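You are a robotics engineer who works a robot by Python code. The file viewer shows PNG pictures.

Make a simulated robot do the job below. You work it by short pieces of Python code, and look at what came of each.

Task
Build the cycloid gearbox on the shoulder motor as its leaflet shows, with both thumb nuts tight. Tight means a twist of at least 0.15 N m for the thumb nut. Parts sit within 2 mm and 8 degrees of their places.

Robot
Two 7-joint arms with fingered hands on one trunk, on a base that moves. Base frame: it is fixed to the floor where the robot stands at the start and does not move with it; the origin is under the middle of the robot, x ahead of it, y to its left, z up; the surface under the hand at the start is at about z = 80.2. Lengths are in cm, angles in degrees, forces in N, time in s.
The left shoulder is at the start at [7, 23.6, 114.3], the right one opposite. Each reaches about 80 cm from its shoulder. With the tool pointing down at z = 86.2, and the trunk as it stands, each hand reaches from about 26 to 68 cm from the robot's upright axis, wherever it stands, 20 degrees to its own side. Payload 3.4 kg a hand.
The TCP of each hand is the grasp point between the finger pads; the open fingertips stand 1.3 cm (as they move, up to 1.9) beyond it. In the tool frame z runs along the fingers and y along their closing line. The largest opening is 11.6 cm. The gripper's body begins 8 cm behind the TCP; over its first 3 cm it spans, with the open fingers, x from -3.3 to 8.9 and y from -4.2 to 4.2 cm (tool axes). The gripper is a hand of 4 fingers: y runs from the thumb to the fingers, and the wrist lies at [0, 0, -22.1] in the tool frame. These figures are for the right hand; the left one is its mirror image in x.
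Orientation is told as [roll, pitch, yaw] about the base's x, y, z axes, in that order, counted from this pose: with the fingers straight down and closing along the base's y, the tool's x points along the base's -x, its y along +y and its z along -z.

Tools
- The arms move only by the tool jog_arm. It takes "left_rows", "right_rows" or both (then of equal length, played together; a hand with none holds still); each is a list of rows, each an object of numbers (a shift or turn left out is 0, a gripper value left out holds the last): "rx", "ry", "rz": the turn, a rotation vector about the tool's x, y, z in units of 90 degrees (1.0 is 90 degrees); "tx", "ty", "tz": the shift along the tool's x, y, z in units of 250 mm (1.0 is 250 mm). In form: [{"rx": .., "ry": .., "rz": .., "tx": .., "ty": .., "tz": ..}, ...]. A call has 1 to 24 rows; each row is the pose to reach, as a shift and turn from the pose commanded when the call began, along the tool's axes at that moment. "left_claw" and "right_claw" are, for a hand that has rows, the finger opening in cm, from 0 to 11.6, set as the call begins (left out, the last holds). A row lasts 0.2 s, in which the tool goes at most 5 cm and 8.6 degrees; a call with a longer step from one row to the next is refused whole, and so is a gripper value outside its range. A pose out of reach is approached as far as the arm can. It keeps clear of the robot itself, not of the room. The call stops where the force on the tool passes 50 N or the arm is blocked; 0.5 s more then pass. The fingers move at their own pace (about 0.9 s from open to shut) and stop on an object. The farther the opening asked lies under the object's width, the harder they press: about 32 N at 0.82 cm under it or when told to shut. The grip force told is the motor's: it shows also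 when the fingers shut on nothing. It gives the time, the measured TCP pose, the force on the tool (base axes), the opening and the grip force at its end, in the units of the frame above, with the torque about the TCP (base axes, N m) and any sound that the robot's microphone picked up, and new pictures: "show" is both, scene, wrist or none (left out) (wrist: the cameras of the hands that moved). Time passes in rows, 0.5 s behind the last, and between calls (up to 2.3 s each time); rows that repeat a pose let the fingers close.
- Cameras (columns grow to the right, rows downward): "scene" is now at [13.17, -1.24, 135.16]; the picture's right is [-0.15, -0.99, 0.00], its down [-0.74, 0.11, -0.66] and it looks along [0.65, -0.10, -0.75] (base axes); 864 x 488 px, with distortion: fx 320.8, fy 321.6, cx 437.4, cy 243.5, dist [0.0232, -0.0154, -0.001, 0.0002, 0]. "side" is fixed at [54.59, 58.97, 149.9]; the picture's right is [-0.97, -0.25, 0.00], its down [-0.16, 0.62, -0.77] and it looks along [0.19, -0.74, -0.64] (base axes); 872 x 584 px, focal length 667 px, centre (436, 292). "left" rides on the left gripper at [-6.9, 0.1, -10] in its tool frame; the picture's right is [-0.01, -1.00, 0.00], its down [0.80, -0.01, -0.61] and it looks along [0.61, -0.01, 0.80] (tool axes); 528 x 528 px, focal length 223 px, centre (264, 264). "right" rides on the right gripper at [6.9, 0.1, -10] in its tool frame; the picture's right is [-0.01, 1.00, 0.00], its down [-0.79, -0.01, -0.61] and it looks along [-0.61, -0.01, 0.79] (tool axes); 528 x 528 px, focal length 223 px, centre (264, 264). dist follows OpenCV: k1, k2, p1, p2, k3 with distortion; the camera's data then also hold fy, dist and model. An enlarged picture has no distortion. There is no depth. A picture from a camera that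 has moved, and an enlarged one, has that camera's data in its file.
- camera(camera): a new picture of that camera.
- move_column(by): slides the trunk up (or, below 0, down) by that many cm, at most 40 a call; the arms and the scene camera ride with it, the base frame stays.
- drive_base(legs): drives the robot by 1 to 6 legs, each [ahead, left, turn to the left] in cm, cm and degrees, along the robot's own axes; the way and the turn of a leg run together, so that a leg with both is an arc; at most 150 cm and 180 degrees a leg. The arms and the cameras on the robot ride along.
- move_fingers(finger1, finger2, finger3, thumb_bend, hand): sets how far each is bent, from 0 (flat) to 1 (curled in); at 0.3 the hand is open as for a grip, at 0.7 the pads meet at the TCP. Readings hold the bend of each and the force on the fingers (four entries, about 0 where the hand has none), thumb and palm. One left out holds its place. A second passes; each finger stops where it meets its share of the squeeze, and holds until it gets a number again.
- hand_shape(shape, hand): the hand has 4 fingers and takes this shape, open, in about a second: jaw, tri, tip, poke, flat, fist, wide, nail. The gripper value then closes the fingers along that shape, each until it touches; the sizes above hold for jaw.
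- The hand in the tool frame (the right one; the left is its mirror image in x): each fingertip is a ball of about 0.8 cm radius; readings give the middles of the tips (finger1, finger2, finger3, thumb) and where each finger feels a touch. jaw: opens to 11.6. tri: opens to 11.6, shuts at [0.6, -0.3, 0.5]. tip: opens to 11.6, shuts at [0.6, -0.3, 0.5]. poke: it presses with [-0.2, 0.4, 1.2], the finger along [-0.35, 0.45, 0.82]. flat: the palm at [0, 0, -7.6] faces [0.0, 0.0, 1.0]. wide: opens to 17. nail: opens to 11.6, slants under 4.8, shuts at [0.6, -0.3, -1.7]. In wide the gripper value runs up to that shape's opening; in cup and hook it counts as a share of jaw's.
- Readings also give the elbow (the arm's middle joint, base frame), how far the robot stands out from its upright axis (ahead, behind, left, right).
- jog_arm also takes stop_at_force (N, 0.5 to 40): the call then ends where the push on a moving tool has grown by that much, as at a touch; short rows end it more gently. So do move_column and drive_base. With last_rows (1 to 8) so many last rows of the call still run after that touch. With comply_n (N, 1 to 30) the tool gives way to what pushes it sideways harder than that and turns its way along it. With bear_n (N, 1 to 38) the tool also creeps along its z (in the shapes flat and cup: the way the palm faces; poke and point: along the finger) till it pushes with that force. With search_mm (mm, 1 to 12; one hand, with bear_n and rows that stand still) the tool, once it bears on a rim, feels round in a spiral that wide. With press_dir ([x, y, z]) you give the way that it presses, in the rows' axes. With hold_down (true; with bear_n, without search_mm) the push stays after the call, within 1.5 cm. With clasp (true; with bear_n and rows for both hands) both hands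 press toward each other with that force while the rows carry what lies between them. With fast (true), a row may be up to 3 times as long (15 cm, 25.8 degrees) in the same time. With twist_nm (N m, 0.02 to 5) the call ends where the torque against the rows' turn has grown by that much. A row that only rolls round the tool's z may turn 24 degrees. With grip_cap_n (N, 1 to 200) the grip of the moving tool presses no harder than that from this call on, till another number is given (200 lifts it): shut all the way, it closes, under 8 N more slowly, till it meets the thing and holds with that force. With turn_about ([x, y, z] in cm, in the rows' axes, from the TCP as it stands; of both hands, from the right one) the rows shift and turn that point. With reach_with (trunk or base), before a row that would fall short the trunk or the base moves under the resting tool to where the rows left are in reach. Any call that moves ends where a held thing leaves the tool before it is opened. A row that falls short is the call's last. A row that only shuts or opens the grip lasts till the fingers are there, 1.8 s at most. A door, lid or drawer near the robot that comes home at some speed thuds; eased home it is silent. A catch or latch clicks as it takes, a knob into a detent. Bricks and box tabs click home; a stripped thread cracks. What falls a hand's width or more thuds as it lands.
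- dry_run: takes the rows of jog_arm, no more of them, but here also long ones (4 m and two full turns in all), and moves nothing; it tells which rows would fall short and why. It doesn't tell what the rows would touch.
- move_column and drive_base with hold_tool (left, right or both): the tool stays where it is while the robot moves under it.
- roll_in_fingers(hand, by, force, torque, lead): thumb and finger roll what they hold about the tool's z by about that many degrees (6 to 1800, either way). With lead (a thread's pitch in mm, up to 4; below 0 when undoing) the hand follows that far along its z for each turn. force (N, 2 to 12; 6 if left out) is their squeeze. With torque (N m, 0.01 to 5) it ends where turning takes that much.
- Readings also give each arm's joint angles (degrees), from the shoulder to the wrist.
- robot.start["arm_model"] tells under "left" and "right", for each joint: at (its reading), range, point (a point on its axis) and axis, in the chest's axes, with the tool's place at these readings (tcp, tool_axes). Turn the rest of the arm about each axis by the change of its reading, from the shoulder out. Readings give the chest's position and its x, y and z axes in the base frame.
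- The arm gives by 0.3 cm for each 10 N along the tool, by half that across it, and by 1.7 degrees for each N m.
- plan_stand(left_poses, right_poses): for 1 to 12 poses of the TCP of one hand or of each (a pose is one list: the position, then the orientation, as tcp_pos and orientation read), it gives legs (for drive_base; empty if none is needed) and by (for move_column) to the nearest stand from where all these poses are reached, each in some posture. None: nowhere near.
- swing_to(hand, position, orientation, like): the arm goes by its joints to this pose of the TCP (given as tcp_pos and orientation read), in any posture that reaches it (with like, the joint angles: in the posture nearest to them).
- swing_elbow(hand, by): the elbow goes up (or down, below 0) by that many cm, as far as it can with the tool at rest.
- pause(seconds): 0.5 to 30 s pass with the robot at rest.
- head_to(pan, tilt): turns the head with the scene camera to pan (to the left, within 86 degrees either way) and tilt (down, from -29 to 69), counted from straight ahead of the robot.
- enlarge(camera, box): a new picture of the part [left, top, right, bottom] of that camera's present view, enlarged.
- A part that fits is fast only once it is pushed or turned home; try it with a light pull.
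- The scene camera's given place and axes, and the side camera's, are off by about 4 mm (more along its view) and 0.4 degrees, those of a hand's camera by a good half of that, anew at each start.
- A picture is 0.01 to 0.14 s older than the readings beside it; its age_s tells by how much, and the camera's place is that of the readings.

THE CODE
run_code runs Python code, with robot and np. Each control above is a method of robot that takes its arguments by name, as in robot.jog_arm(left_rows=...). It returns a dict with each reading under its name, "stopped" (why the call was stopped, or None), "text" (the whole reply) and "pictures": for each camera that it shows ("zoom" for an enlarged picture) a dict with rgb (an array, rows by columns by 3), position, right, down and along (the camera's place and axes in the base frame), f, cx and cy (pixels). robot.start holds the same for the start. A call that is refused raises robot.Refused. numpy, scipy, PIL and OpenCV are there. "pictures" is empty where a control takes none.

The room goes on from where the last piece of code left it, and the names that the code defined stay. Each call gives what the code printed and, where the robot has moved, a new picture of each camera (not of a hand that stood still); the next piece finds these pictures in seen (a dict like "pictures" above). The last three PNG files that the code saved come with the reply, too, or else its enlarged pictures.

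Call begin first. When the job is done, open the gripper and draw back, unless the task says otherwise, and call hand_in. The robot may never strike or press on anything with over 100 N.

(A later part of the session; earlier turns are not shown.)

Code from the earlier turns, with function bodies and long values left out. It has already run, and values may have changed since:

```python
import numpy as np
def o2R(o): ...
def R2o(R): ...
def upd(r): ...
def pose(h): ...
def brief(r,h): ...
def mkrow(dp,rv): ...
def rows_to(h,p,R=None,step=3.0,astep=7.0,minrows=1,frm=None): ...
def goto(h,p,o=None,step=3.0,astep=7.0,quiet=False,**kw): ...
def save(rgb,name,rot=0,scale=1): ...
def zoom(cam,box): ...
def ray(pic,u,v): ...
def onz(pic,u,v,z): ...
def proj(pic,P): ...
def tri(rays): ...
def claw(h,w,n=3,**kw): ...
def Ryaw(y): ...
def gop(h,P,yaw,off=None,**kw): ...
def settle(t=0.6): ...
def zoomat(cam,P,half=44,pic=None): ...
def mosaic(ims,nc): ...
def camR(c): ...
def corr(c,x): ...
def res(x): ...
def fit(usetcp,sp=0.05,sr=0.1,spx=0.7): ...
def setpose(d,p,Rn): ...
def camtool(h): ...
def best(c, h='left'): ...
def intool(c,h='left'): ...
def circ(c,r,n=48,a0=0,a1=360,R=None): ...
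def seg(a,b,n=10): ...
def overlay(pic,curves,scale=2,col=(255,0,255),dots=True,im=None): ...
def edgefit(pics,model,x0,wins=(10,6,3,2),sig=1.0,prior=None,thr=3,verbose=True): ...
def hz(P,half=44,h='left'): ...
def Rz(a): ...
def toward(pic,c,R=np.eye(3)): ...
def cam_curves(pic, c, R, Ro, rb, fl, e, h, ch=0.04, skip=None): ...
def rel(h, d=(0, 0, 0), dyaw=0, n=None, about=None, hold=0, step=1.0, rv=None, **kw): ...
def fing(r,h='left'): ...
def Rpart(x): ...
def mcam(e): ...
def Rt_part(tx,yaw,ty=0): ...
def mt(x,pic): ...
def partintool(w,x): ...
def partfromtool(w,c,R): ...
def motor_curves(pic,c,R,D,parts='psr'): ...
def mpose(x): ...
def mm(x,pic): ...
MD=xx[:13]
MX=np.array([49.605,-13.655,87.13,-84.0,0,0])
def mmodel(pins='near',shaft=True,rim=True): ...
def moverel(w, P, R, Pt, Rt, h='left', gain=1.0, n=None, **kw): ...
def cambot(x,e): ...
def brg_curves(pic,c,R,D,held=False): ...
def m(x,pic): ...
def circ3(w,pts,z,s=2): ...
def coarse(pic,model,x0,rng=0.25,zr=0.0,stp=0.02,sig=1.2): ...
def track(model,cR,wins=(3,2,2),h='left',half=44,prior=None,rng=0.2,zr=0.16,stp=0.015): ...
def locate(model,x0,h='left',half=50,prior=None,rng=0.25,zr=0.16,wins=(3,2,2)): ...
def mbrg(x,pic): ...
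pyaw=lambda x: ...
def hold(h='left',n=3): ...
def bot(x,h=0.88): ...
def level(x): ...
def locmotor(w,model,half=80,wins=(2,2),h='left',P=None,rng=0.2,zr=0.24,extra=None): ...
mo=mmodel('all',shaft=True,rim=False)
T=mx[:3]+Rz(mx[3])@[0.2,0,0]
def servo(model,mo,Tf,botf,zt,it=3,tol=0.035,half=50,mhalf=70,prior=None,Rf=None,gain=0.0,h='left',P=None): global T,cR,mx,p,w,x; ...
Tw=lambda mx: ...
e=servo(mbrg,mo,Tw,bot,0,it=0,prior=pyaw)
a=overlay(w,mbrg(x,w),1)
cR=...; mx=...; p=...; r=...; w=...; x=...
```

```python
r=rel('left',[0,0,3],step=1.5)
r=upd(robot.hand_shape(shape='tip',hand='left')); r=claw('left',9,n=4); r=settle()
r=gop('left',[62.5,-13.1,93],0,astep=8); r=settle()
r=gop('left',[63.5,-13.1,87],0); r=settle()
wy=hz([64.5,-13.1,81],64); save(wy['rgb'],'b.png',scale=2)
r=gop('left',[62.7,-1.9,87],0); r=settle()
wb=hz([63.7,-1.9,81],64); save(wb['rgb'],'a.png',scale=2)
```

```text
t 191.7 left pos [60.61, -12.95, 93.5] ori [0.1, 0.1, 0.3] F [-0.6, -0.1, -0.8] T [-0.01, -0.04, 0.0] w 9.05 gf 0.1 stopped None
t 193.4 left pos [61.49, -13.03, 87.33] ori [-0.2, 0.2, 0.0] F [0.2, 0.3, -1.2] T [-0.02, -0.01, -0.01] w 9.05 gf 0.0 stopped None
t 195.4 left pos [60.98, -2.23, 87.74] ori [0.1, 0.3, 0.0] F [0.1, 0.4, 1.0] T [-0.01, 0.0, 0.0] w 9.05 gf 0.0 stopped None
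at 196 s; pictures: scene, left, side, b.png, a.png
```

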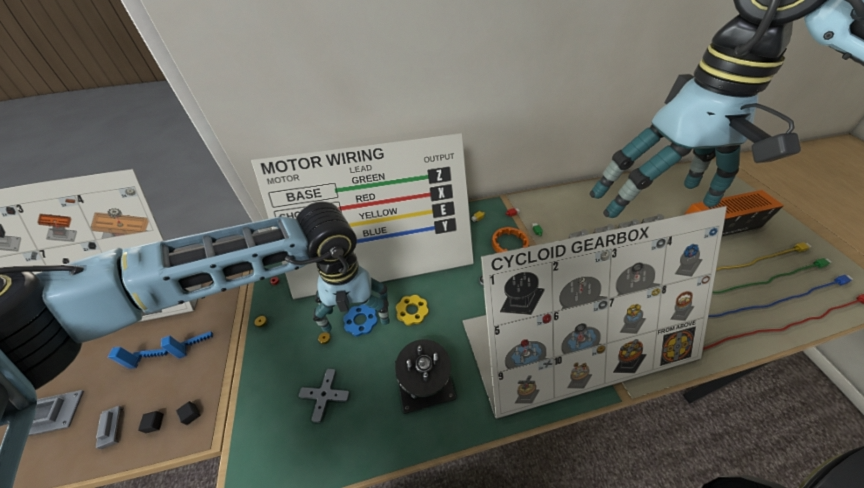

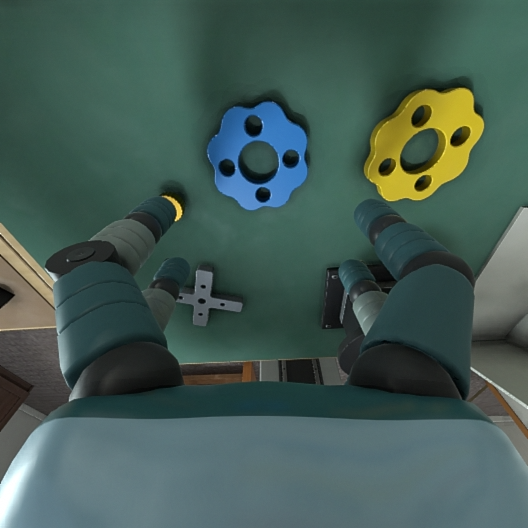

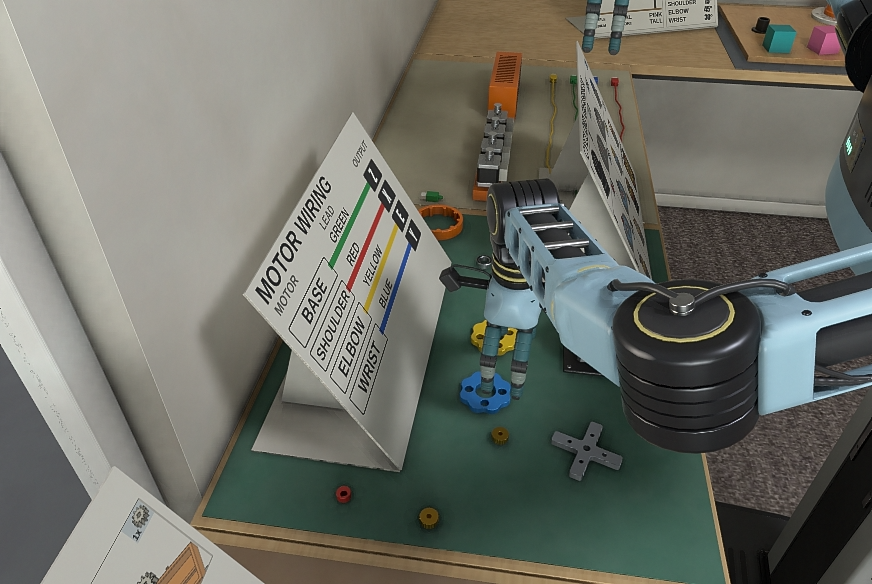

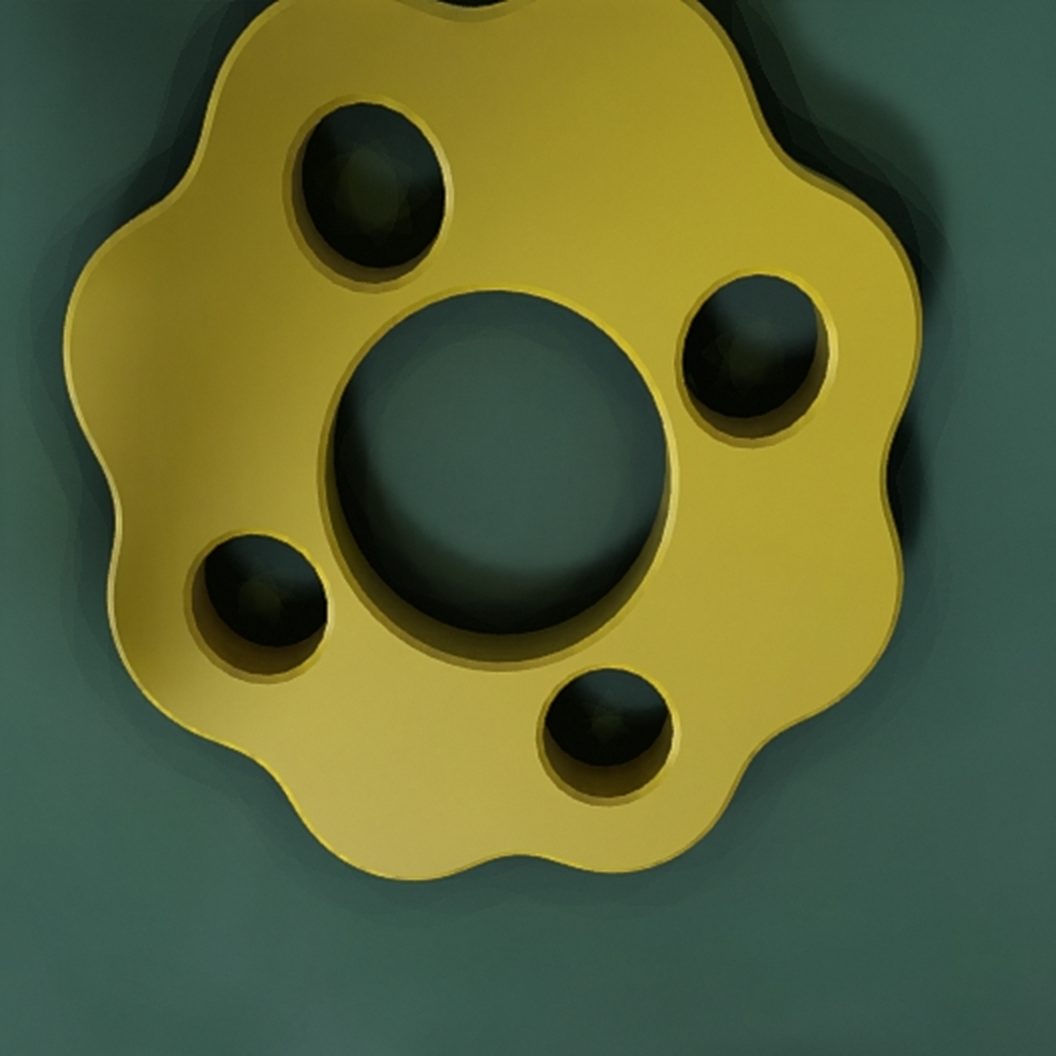

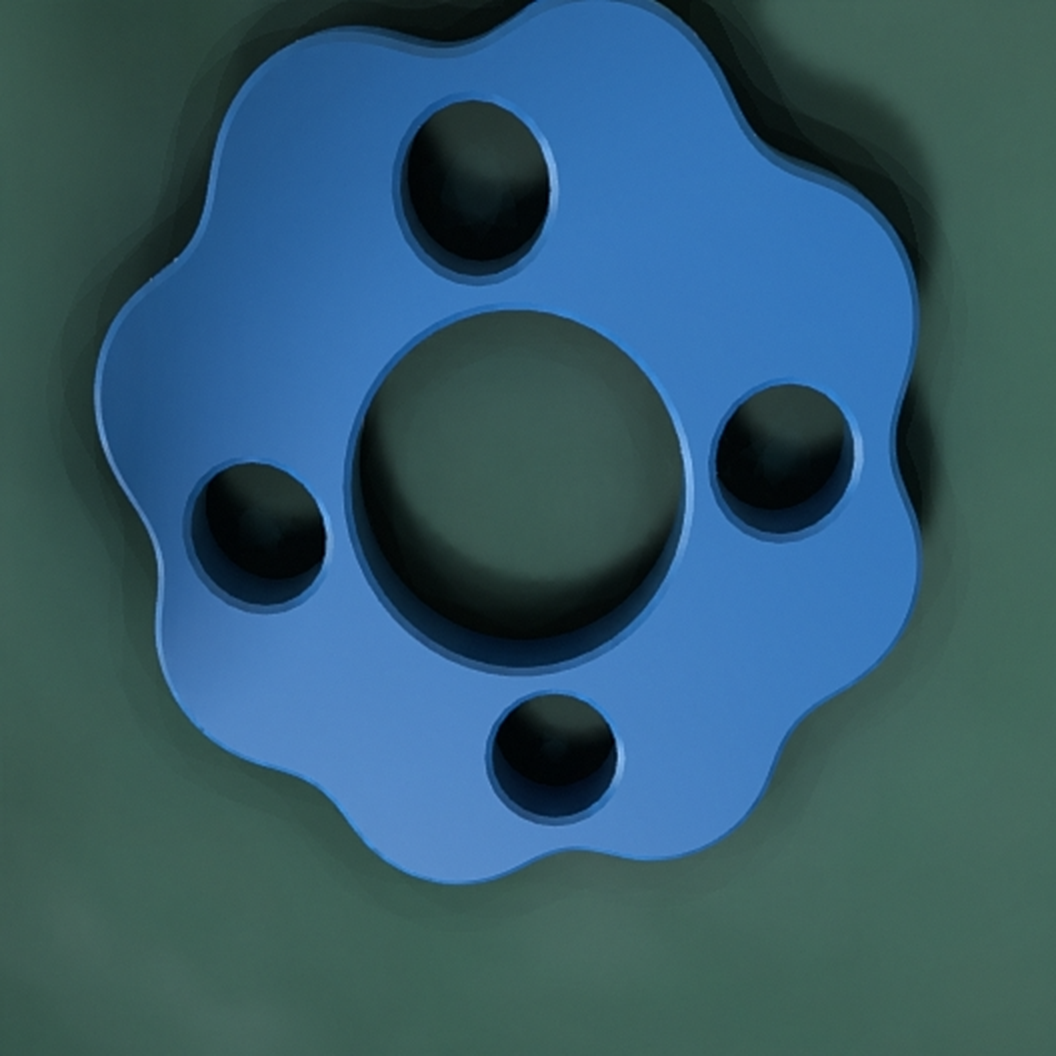

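```python
def disc_r(th,D): t=np.radians(th); return D[4]+D[5]*np.cos(8*t)+D[6]*np.cos(16*t)+D[7]*np.cos(24*t)
def disc_curves(pic,c,R,D,outline=True,bottom=True):
    rc,Rh,rh,h=D[:4]; c=np.array(c); up=R[:,2]; az=toward(pic,c,R); ch=0.05
    cv=[circ(c-up*ch,rc,30,az-80,az+80,R),circ(c-up*ch,rc,24,az+115,az+245,R)]
    if bottom: cv.append(circ(c-up*(h-ch),rc,20,az+130,az+230,R))
    for k in range(4):
        b=c+R@(Rz(90*k)@[Rh,0,0]); a=toward(pic,b,R)
        cv.append(circ(b-up*ch,rh,24,0,345,R))
    if outline:
        th=np.linspace(az+100,az+260,70); rr=disc_r(th,D)
        cv.append(c-up*ch+np.c_[rr*np.cos(np.radians(th)),rr*np.sin(np.radians(th)),0*th]@R.T)
    return cv
DD={};DX={}
for n,w_,cp,hp,sg,fn in (('blue',wb,[(360,490),(685,490),(520,310),(520,667)],[(474,187),(786,459),(554,754),(259,533)],-1,'a.png'),('yellow',wy,[(334,470),(667,470),(498,291),(500,661)],[(369,192),(755,356),(608,733),(260,604)],1,'b.png')):
    c0,rc=circ3(w_,cp,81.03); H=np.array([onz(w_,u/2,v/2,81.03) for u,v in hp])-c0
    yaw=np.degrees(np.arctan2(H[0,1]-H[2,1],H[0,0]-H[2,0])); print(n,c0,rc,np.linalg.norm(H,axis=1),yaw)
    m=lambda x,pic: disc_curves(pic,x[:3],Rz(x[3]),x[4:])
    x=edgefit(w_,m,[c0[0],c0[1],81.08,yaw,rc,2.27,0.57,0.88,3.43,0.2*sg,-0.03,0],wins=(8,5,3,2,2),prior=lambda x:[(x[2]-81.08)*1000])
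    DD[n]=x[4:]; DX[n]=np.r_[x[:4],0,0]; overlay(w_,m(x,w_)).save(fn)
```

```text
blue [63.72867201 -1.75117289 81.03      ] 1.396811709995219 [2.285247   2.2325738  2.22501585 2.28300093] 8.274296444054496
fit [63.729 -1.716 81.08   8.181  1.418  2.257  0.577  0.853  3.393 -0.198 -0.024  0.   ] med res 0.24 n 241
yellow [ 64.55703151 -12.67334821  81.03      ] 1.3930427210701588 [2.28639667 2.24491751 2.24695524 2.27094526] 25.17070667984577
fit [ 64.554 -12.652  81.08   25.291   1.421   2.263   0.578   0.862   3.41    0.2    -0.024   0.   ] med res 0.01 n 241
at 196 s; pictures: a.png, b.png
```

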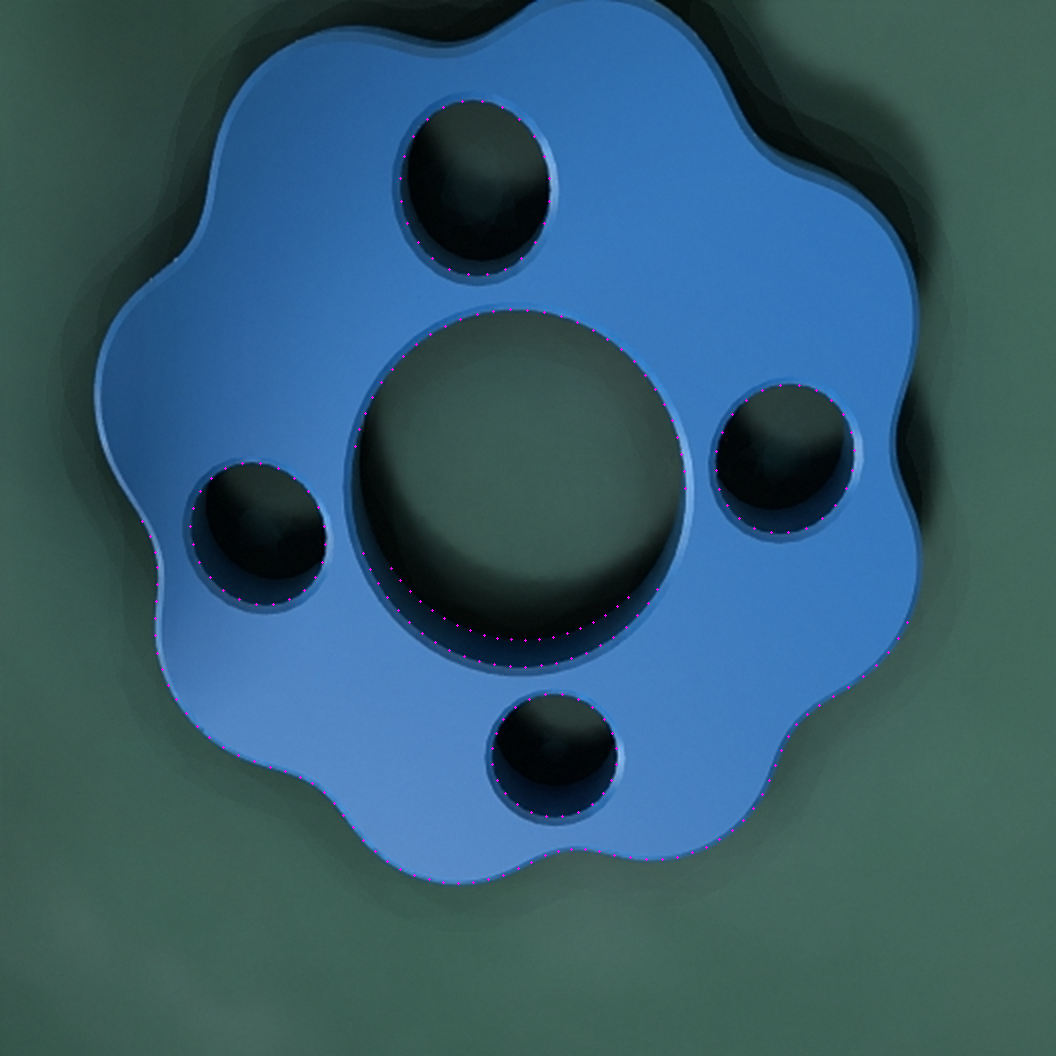

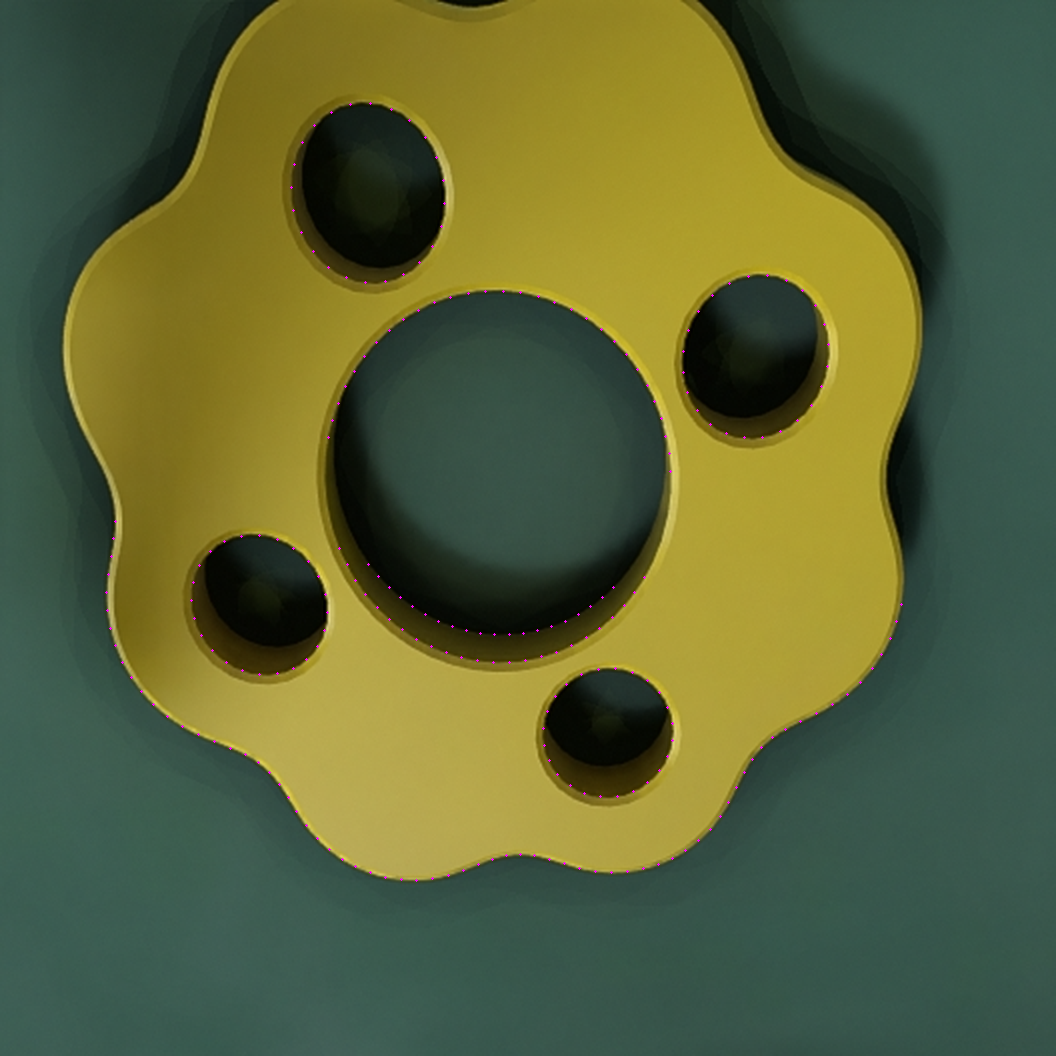

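```python
for n in DD: DD[n]=np.array([1.425,2.27,0.58,0.87,3.415,0.2 if n=='yellow' else -0.2,-0.024,0])
def mdisc(n,outline=False,bottom=False): return lambda x,pic: disc_curves(pic,x[:3],Rpart(x),DD[n],outline,bottom)
PD=np.array([0,0.03,0.5]); flat=lambda x:[x[4]*5,x[5]*5]
r=claw('left',7.2,n=3)
yawp=DX['blue'][3]-22.5
r=gop('left',[*DX['blue'][:2],83],yawp,off=PD,step=1.5); r=settle()
w,x,cR=locate(mdisc('blue',True),DX['blue'],half=90,prior=flat)
d=w['tR']@(cR[0]-PD); print(d)
r=rel('left',[d[0],d[1],-1.4],n=5,stop_at_force=3); r=claw('left',6.4,n=2); brief(r,'left'); fing(r)
r=rel('left',[0,0,-0.9],n=9,stop_at_force=2.0); brief(r,'left')
r=rel('left',n=5,bear_n=3); brief(r,'left'); fing(r)
w,x,cR=locate(mdisc('blue'),x,half=90,prior=flat)
overlay(w,mdisc('blue',True)(x,w)).save('a.png')
```

```text
t 198.7 left pos [63.68, -1.6, 83.56] ori [-0.1, -0.1, -14.8] F [0.5, -0.4, 0.6] T [0.01, -0.01, 0.01] w 7.17 gf 0.1 stopped None
  world [63.69 -1.67 81.03  8.1   0.18  0.4 ] | in tool [-0.055 -0.071  2.502]
[ 0.0334195  -0.11677057 -2.00145166]
t 202.0 left pos [63.63, -1.8, 81.99] ori [-0.1, -0.2, -14.7] F [-0.4, -0.1, 0.0] T [0.01, -0.01, -0.05] w 6.45 gf 0.1 stopped None
 w 6.45 gf 0.1 ff [0.0, 0.0, 0.0, 0.0, 0.0, 0.1] tips [[-1.95, 4.0, 0.53], [1.92, 3.99, 0.46], [1.89, -3.99, 0.55], [-1.88, -4.06, 0.55]] touch None
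t 204.1 left pos [63.77, -1.72, 81.56] ori [-0.1, -0.2, -14.7] F [-1.1, 0.0, 0.0] T [0.02, 0.0, 0.01] w 6.4 gf 0.1 stopped stopped in row 8 (left hand): the force on the tool changed by as much as was asked; the commanded pose now lies on the row's line, as far along as the tool got
t 205.2 left pos [63.74, -1.76, 81.51] ori [0.0, -0.2, -14.8] F [1.0, -1.2, 2.7] T [0.03, 0.03, 0.03] w 6.44 gf 0.1 stopped None
 w 6.44 gf 0.1 ff [0.3, 1.5, 0.9, 0.0, 0.9, 0.0] tips [[-1.95, 4.0, 0.53], [1.92, 3.99, 0.46], [1.89, -3.99, 0.55], [-1.92, -3.95, 0.54]] touch [[-1.61, 4.34, 1.32], [1.98, 4.34, 1.28], [2.14, -4.42, 1.23], [-1.58, -4.46, 1.27]]
  world [63.67 -1.69 81.12  8.1   0.02  0.38] | in tool [0.035 0.063 0.444]
at 205 s; pictures: scene, left, side, a.png
```

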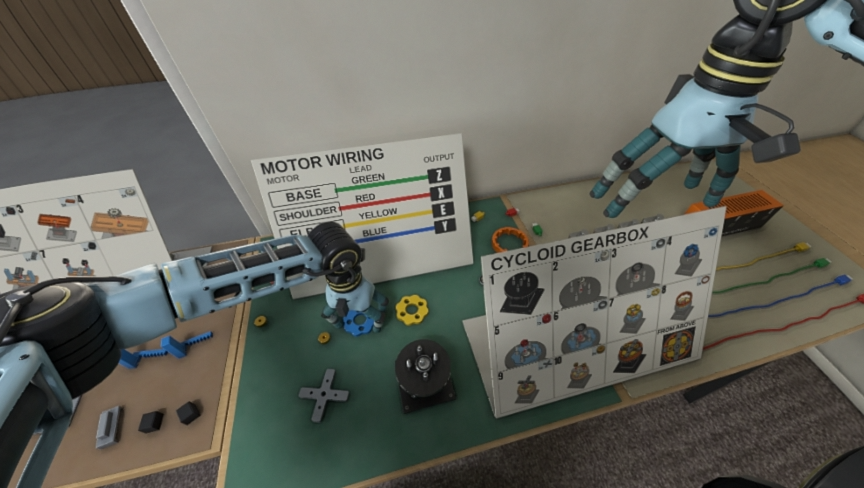

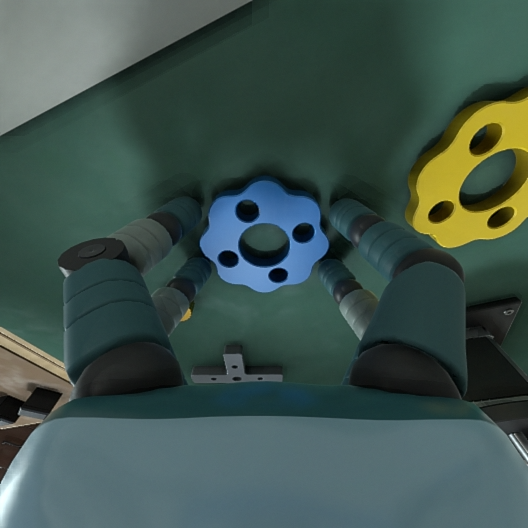

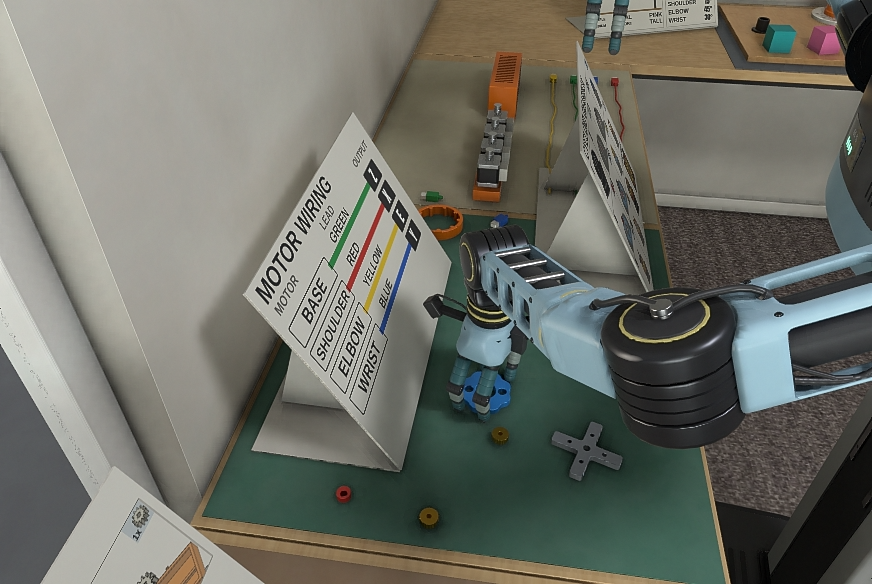

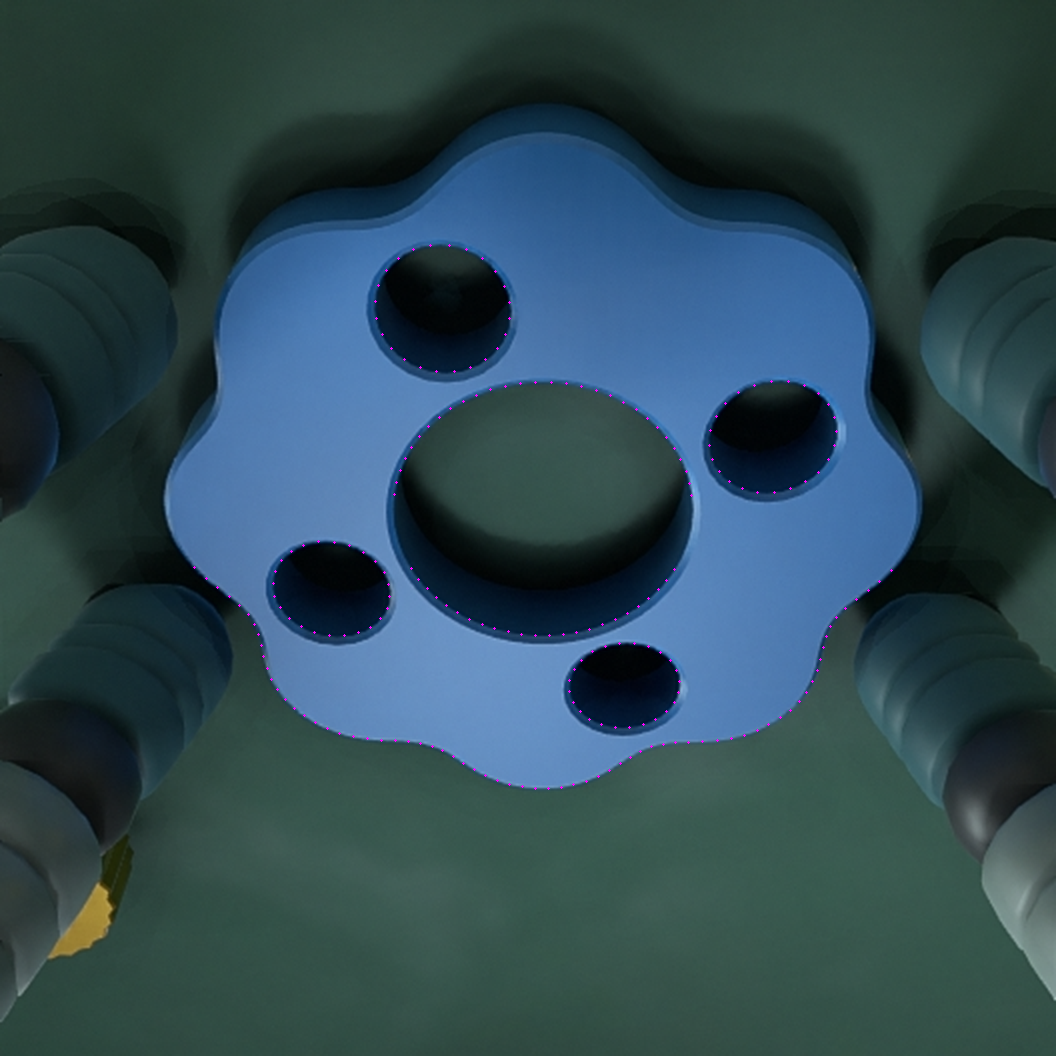

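```python
mb=mdisc('blue'); ims=[]
r=claw('left',0,n=8,grip_cap_n=6,bear_n=3); brief(r,'left'); fing(r)
w,x,cR=track(mb,cR,half=80); ims.append(overlay(w,mb(x,w),1))
for dz in (0.5,0.5):
    r=rel('left',[0,0,dz],n=3); brief(r,'left'); fing(r)
    w,x,cR=track(mb,cR,half=80); ims.append(overlay(w,mb(x,w),1))
save(mosaic(ims,3),'a.png')
```

```text
t 207.1 left pos [63.73, -1.73, 81.55] ori [-0.1, -0.1, -14.7] F [0.1, -0.3, 4.5] T [-0.01, 0.08, 0.01] w 5.2 gf 5.7 stopped None
 w 5.2 gf 5.7 ff [5.8, 6.6, 7.5, 0.1, 5.4, 0.0] tips [[-1.93, 3.47, 0.56], [1.93, 3.49, 0.52], [1.88, -3.38, 0.47], [-1.88, -3.43, 0.4]] touch [[-1.79, 2.9, 0.58], [1.75, 3.1, 0.73], [1.92, -3.07, 0.75], [-1.82, -2.82, 0.49]]
  world [63.74 -1.68 81.08  8.1  -0.27  0.12] | in tool [0.01  0.083 0.467] tilt x,y [-0.1  0.2]
t 208.0 left pos [63.66, -1.69, 81.97] ori [-0.1, -0.2, -14.7] F [0.2, 0.6, 1.0] T [0.0, 0.0, 0.03] w 5.2 gf 5.9 stopped None
 w 5.2 gf 5.9 ff [5.7, 4.8, 5.2, 0.0, 5.5, 0.0] tips [[-1.91, 3.54, 0.36], [1.93, 3.49, 0.52], [1.88, -3.38, 0.47], [-1.88, -3.43, 0.4]] touch [[-1.86, 2.93, 0.51], [1.78, 2.92, 0.43], [1.7, -2.76, 0.51], [-1.82, -2.8, 0.47]]
  world [63.71 -1.64 81.44  8.14 -0.3  -0.36] | in tool [0.01  0.07  0.469] tilt x,y [0.2 0.1]
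t 208.8 left pos [63.83, -1.69, 82.44] ori [-0.1, -0.2, -14.7] F [0.2, -0.1, -0.5] T [-0.01, 0.01, 0.0] w 5.2 gf 6.2 stopped None
 w 5.2 gf 6.2 ff [5.7, 4.9, 5.1, 0.1, 5.4, 0.0] tips [[-1.91, 3.54, 0.36], [1.93, 3.49, 0.52], [1.88, -3.38, 0.47], [-1.88, -3.43, 0.4]] touch [[-1.78, 2.87, 0.48], [1.84, 2.93, 0.5], [1.73, -2.81, 0.54], [-1.78, -2.8, 0.47]]
  world [63.78 -1.61 81.94  8.1  -0.31 -0.3 ] | in tool [0.012 0.07  0.474] tilt x,y [0.2 0.2]
at 209 s; pictures: scene, left, side, a.png
```

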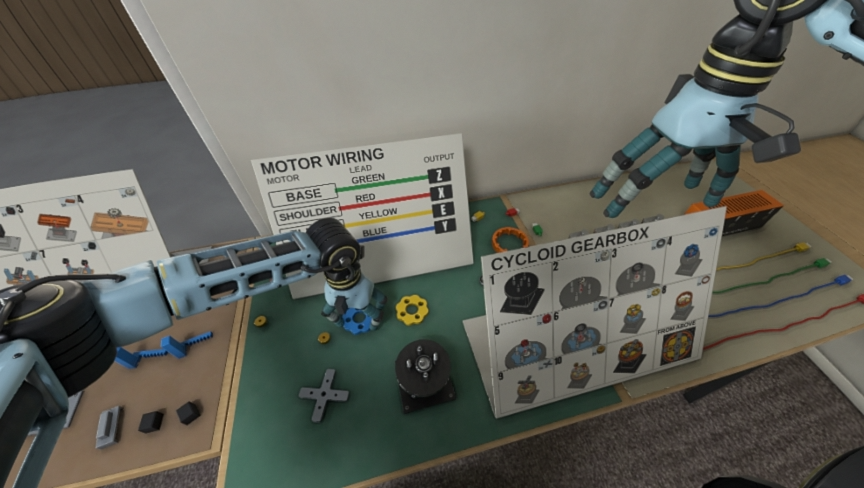

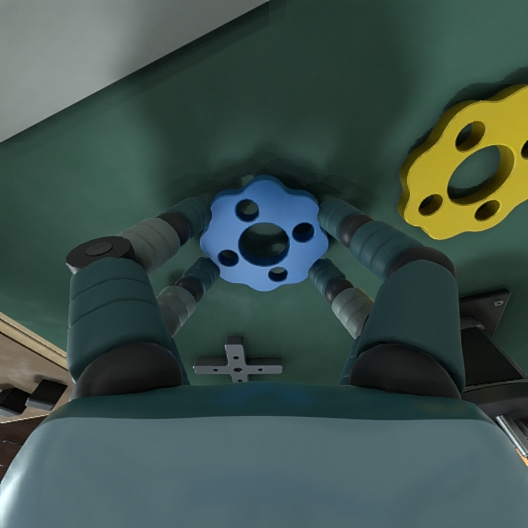

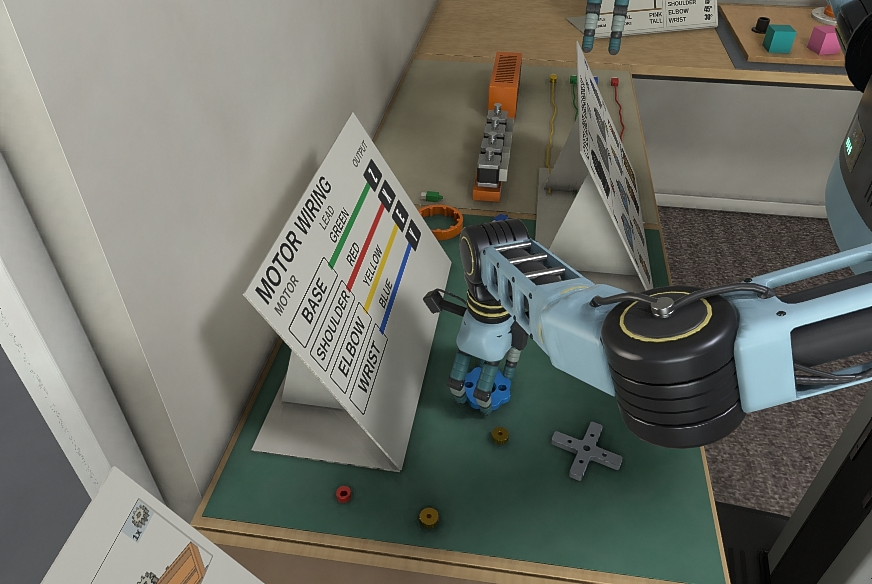

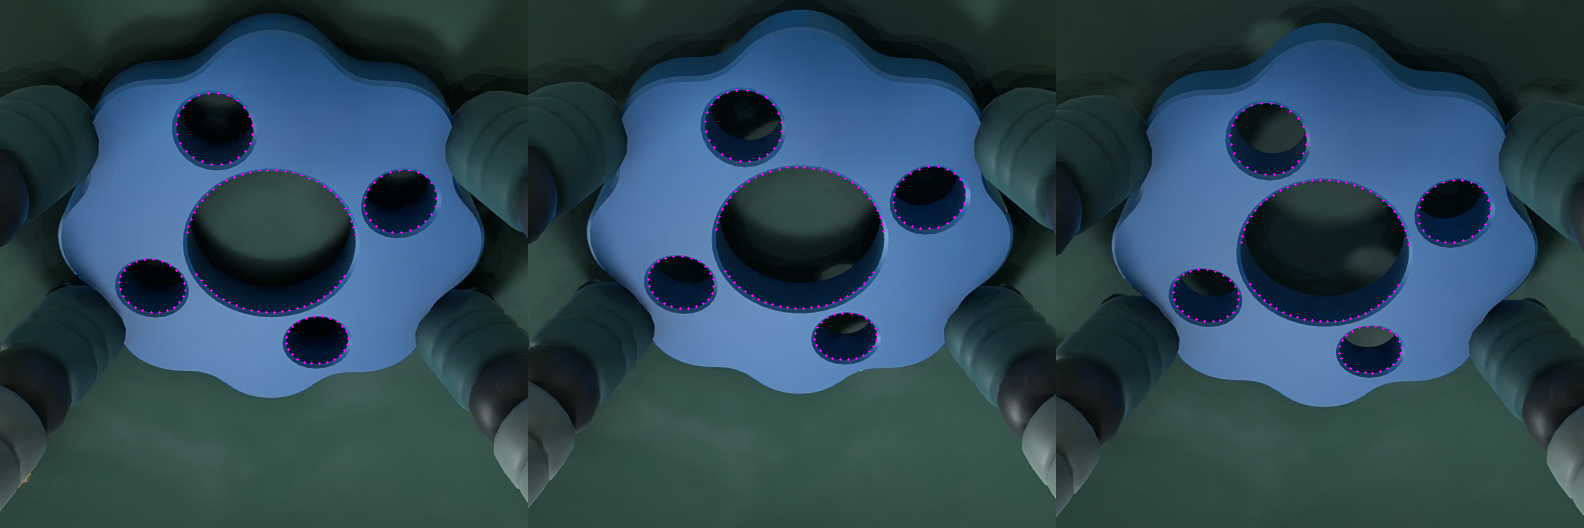

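```python
r=rel('left',[0,0,3],step=0.8); r=rel('left',[-3,0,11],step=2); r=settle(0.5)
dy=cR[1]; off_yaw=x[3]-R2o(w['tR'])[2]; print(off_yaw)
r=gop('left',[MX[0],MX[1],95.5],96-off_yaw,off=cR[0],step=2); r=settle(0.6); fing(r)
w,x,cR=track(mb,cR,half=80)
mo=mmodel([1,2],shaft=False,rim=True)
p,mx=locmotor(w,mo,half=88); print('bottom - axis',(bot(x)-mx[:3]).round(3))
save(np.hstack([overlay(p,mo(mx,p),1),overlay(w,mb(x,w),1)]),'a.png',scale=1.3)
```

```text
22.785971725487165
t 215.2 left pos [49.75, -13.75, 95.85] ori [-0.1, 0.1, 73.1] F [0.7, 0.0, -0.1] T [0.01, 0.03, 0.02] w 5.2 gf 6.1 stopped None
 w 5.2 gf 6.6 ff [5.6, 4.8, 5.1, 0.1, 5.4, 0.1] tips [[-1.91, 3.54, 0.36], [1.9, 3.41, 0.55], [1.88, -3.38, 0.47], [-1.88, -3.43, 0.4]] touch [[-1.8, 2.92, 0.44], [1.81, 2.88, 0.48], [1.81, -2.82, 0.48], [-1.82, -2.86, 0.51]]
  world [ 49.73 -13.78  95.37  95.84   0.06  -0.19] | in tool [0.004 0.065 0.476] tilt x,y [0.3 0.1]
  motor [ 49.663 -13.546  87.281 -83.726]
bottom - axis [ 0.073 -0.229  7.208]
at 216 s; pictures: scene, left, side, a.png
```

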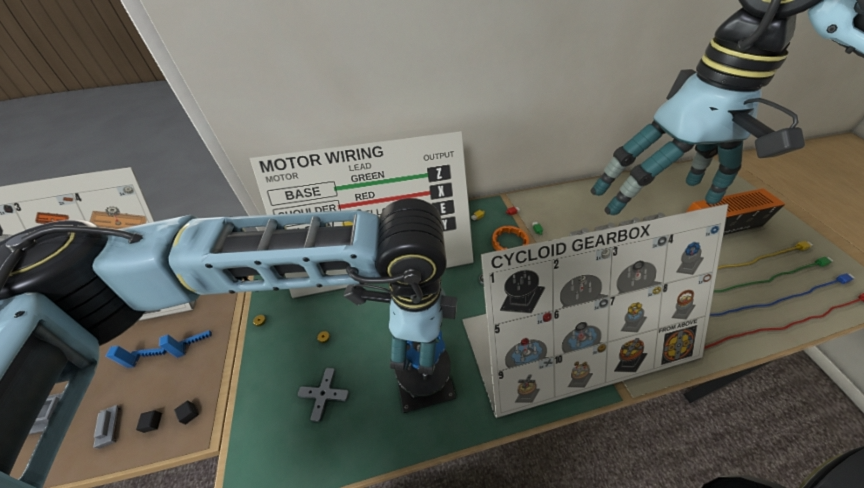

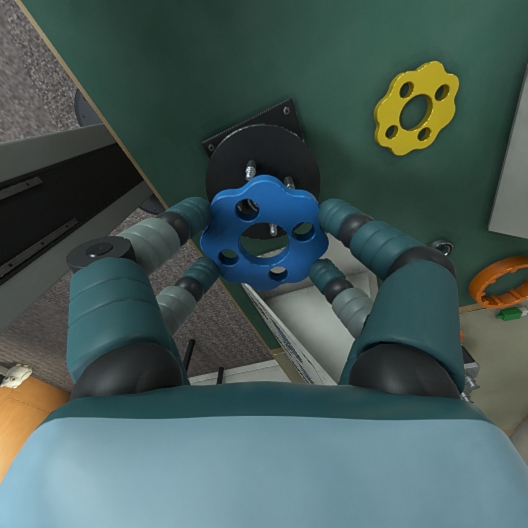

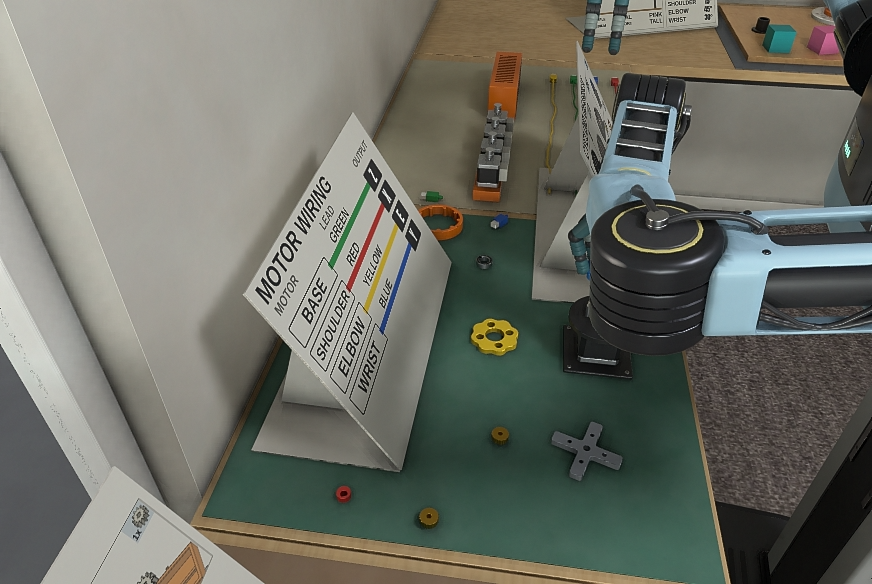

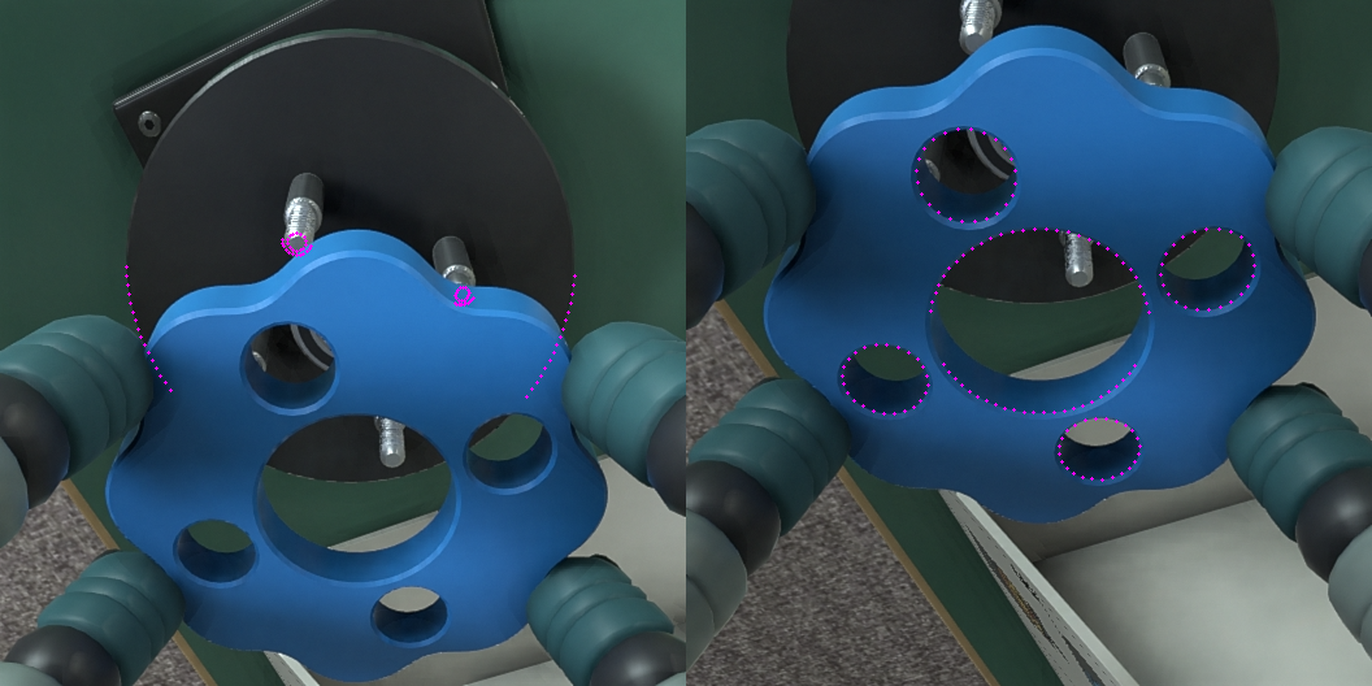

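```python
MX=np.array([49.61,-13.61,87.17,-84.0,0,0])
r=moverel(w,bot(x),Rpart(x),MX[:3]+[0,0,3.9],Rz(96)); brief(r,'left'); r=settle(0.5)
w,x,cR=track(mb,cR,half=80); print((bot(x)-MX[:3]).round(3))
a=overlay(w,mb(x,w)+motor_curves(w,*mpose(MX),MD,'ps'),1)
r=moverel(w,bot(x),Rpart(x),MX[:3]+[0,-0.05,1.55],Rz(96),gain=0,n=12,stop_at_force=2.5); brief(r,'left'); r=settle(0.5)
w,x,cR=track(mb,cR,half=80)
mo=mmodel('all',shaft=True,rim=False)
p,mx=locmotor(w,mo,half=70); print('bottom - target',(bot(x)-Tw(mx)).round(3))
save(np.hstack([a,overlay(p,mo(mx,p),1),overlay(w,mb(x,w),1)]),'a.png')
```

```text
t 217.6 left pos [49.69, -13.54, 92.49] ori [0.0, 0.2, 73.4] F [-0.3, 0.0, -0.9] T [0.02, 0.01, 0.01] w 5.2 gf 5.8 stopped None
  world [ 49.7  -13.59  92.01  96.21   0.11   0.01] | in tool [0.006 0.063 0.482] tilt x,y [0.3 0. ]
[0.089 0.023 3.96 ]
t 221.0 left pos [49.6, -13.57, 90.16] ori [0.0, 0.2, 73.4] F [-0.4, -0.3, -0.5] T [0.06, -0.02, -0.05] w 5.2 gf 6.2 stopped None
  world [ 49.58 -13.6   89.63  96.11   0.04   0.02] | in tool [0.015 0.062 0.499] tilt x,y [0.2 0. ]
  motor [ 49.627 -13.558  87.174 -83.968]
bottom - target [-0.066  0.154  1.577]
at 221 s; pictures: scene, left, side, a.png
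```

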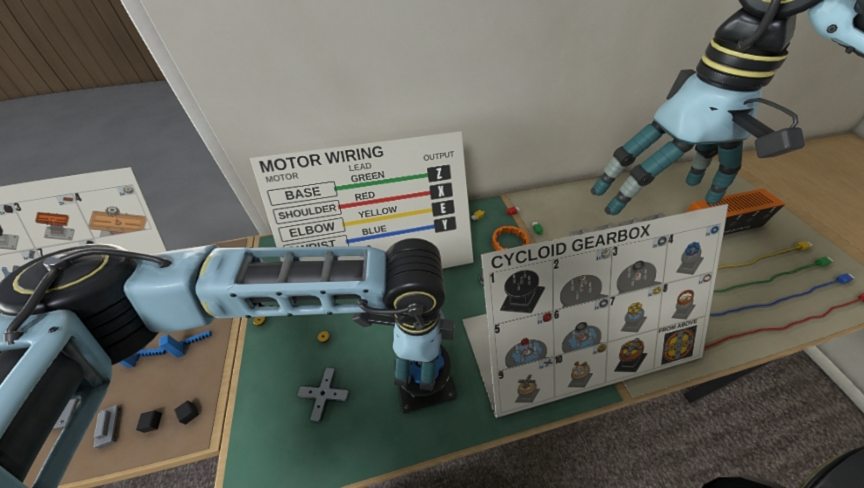

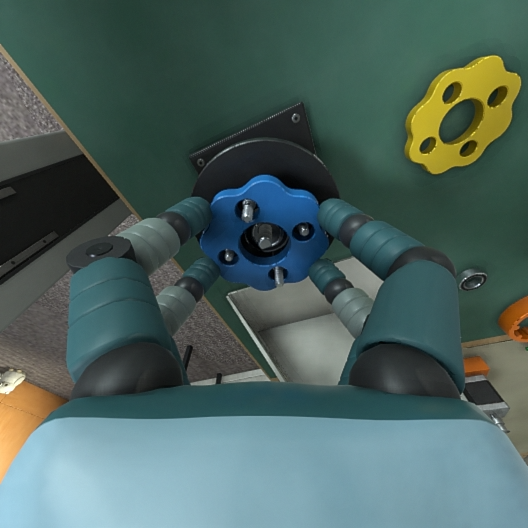

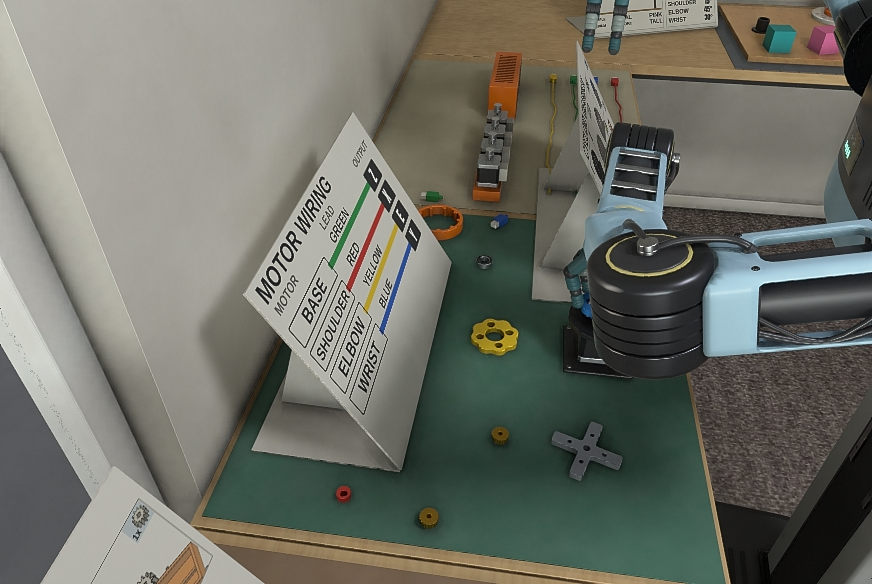

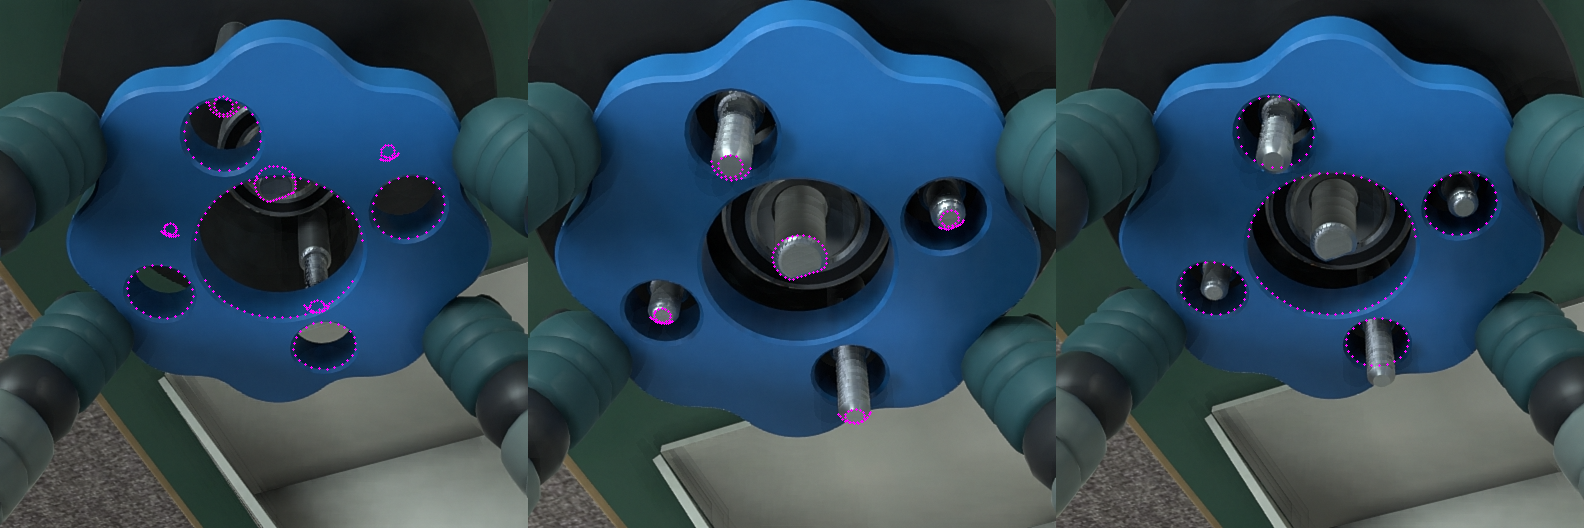

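```python
Tb=lambda mx: Tw(mx)+[0.02,0,0]
e=servo(mb,mo,Tb,bot,1.1,it=2,tol=0.05,half=80)
r=rel('left',[-e[0]*0.7,-e[1]*0.7,-0.7],n=8,stop_at_force=2.5); brief(r,'left'); fing(r)
e=servo(mb,mo,Tb,bot,0,it=0,half=80)
save(np.hstack([overlay(p,mo(mx,p),1),overlay(w,mb(x,w),1)]),'a.png',scale=1.3)
```

```text
world [ 49.58 -13.6   89.63  96.11   0.06   0.  ] | in tool [0.014 0.062 0.497] tilt x,y [0.2 0. ]
  motor [ 49.627 -13.558  87.175 -83.97 ]
 bottom - target [-0.086  0.156  1.578]
t 222.5 left pos [49.71, -13.81, 89.67] ori [0.0, 0.2, 73.4] F [-0.1, -0.2, -0.6] T [0.01, 0.0, -0.02] w 5.2 gf 5.9 stopped None
  world [ 49.68 -13.81  89.19  96.21   0.07  -0.08] | in tool [0.012 0.062 0.493] tilt x,y [0.2 0.1]
  motor [ 49.585 -13.607  87.199 -83.924]
 bottom - target [ 0.054 -0.005  1.108]
t 223.7 left pos [49.53, -13.79, 89.68] ori [0.0, 0.2, 73.4] F [0.4, 0.4, 0.3] T [-0.01, 0.0, 0.0] w 5.2 gf 5.7 stopped None
  world [ 49.62 -13.77  89.21  96.2   -0.76   0.07] | in tool [0.01  0.073 0.475] tilt x,y [-0.6  0.2]
  motor [ 49.61  -13.604  87.162 -83.974]
 bottom - target [-0.037  0.021  1.165]
t 226.2 left pos [49.79, -13.67, 88.91] ori [0.0, 0.2, 73.4] F [0.8, 0.4, -0.9] T [0.0, 0.0, 0.03] w 5.2 gf 5.7 stopped None
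 w 5.2 gf 5.7 ff [5.0, 5.4, 5.3, 0.1, 5.2, 0.0] tips [[-1.9, 3.45, 0.48], [1.94, 3.39, 0.33], [1.89, -3.37, 0.4], [-1.88, -3.43, 0.4]] touch [[-1.8, 2.94, 0.51], [1.81, 2.88, 0.44], [1.82, -2.86, 0.53], [-1.87, -2.79, 0.48]]
  world [ 49.66 -13.68  88.45  96.28  -0.65   0.3 ] | in tool [0.008 0.071 0.472] tilt x,y [-0.5 -0.1]
  motor [ 49.638 -13.5    87.155 -84.016]
 bottom - target [-0.022  0.01   0.41 ]
at 226 s; pictures: scene, left, side, a.png
```

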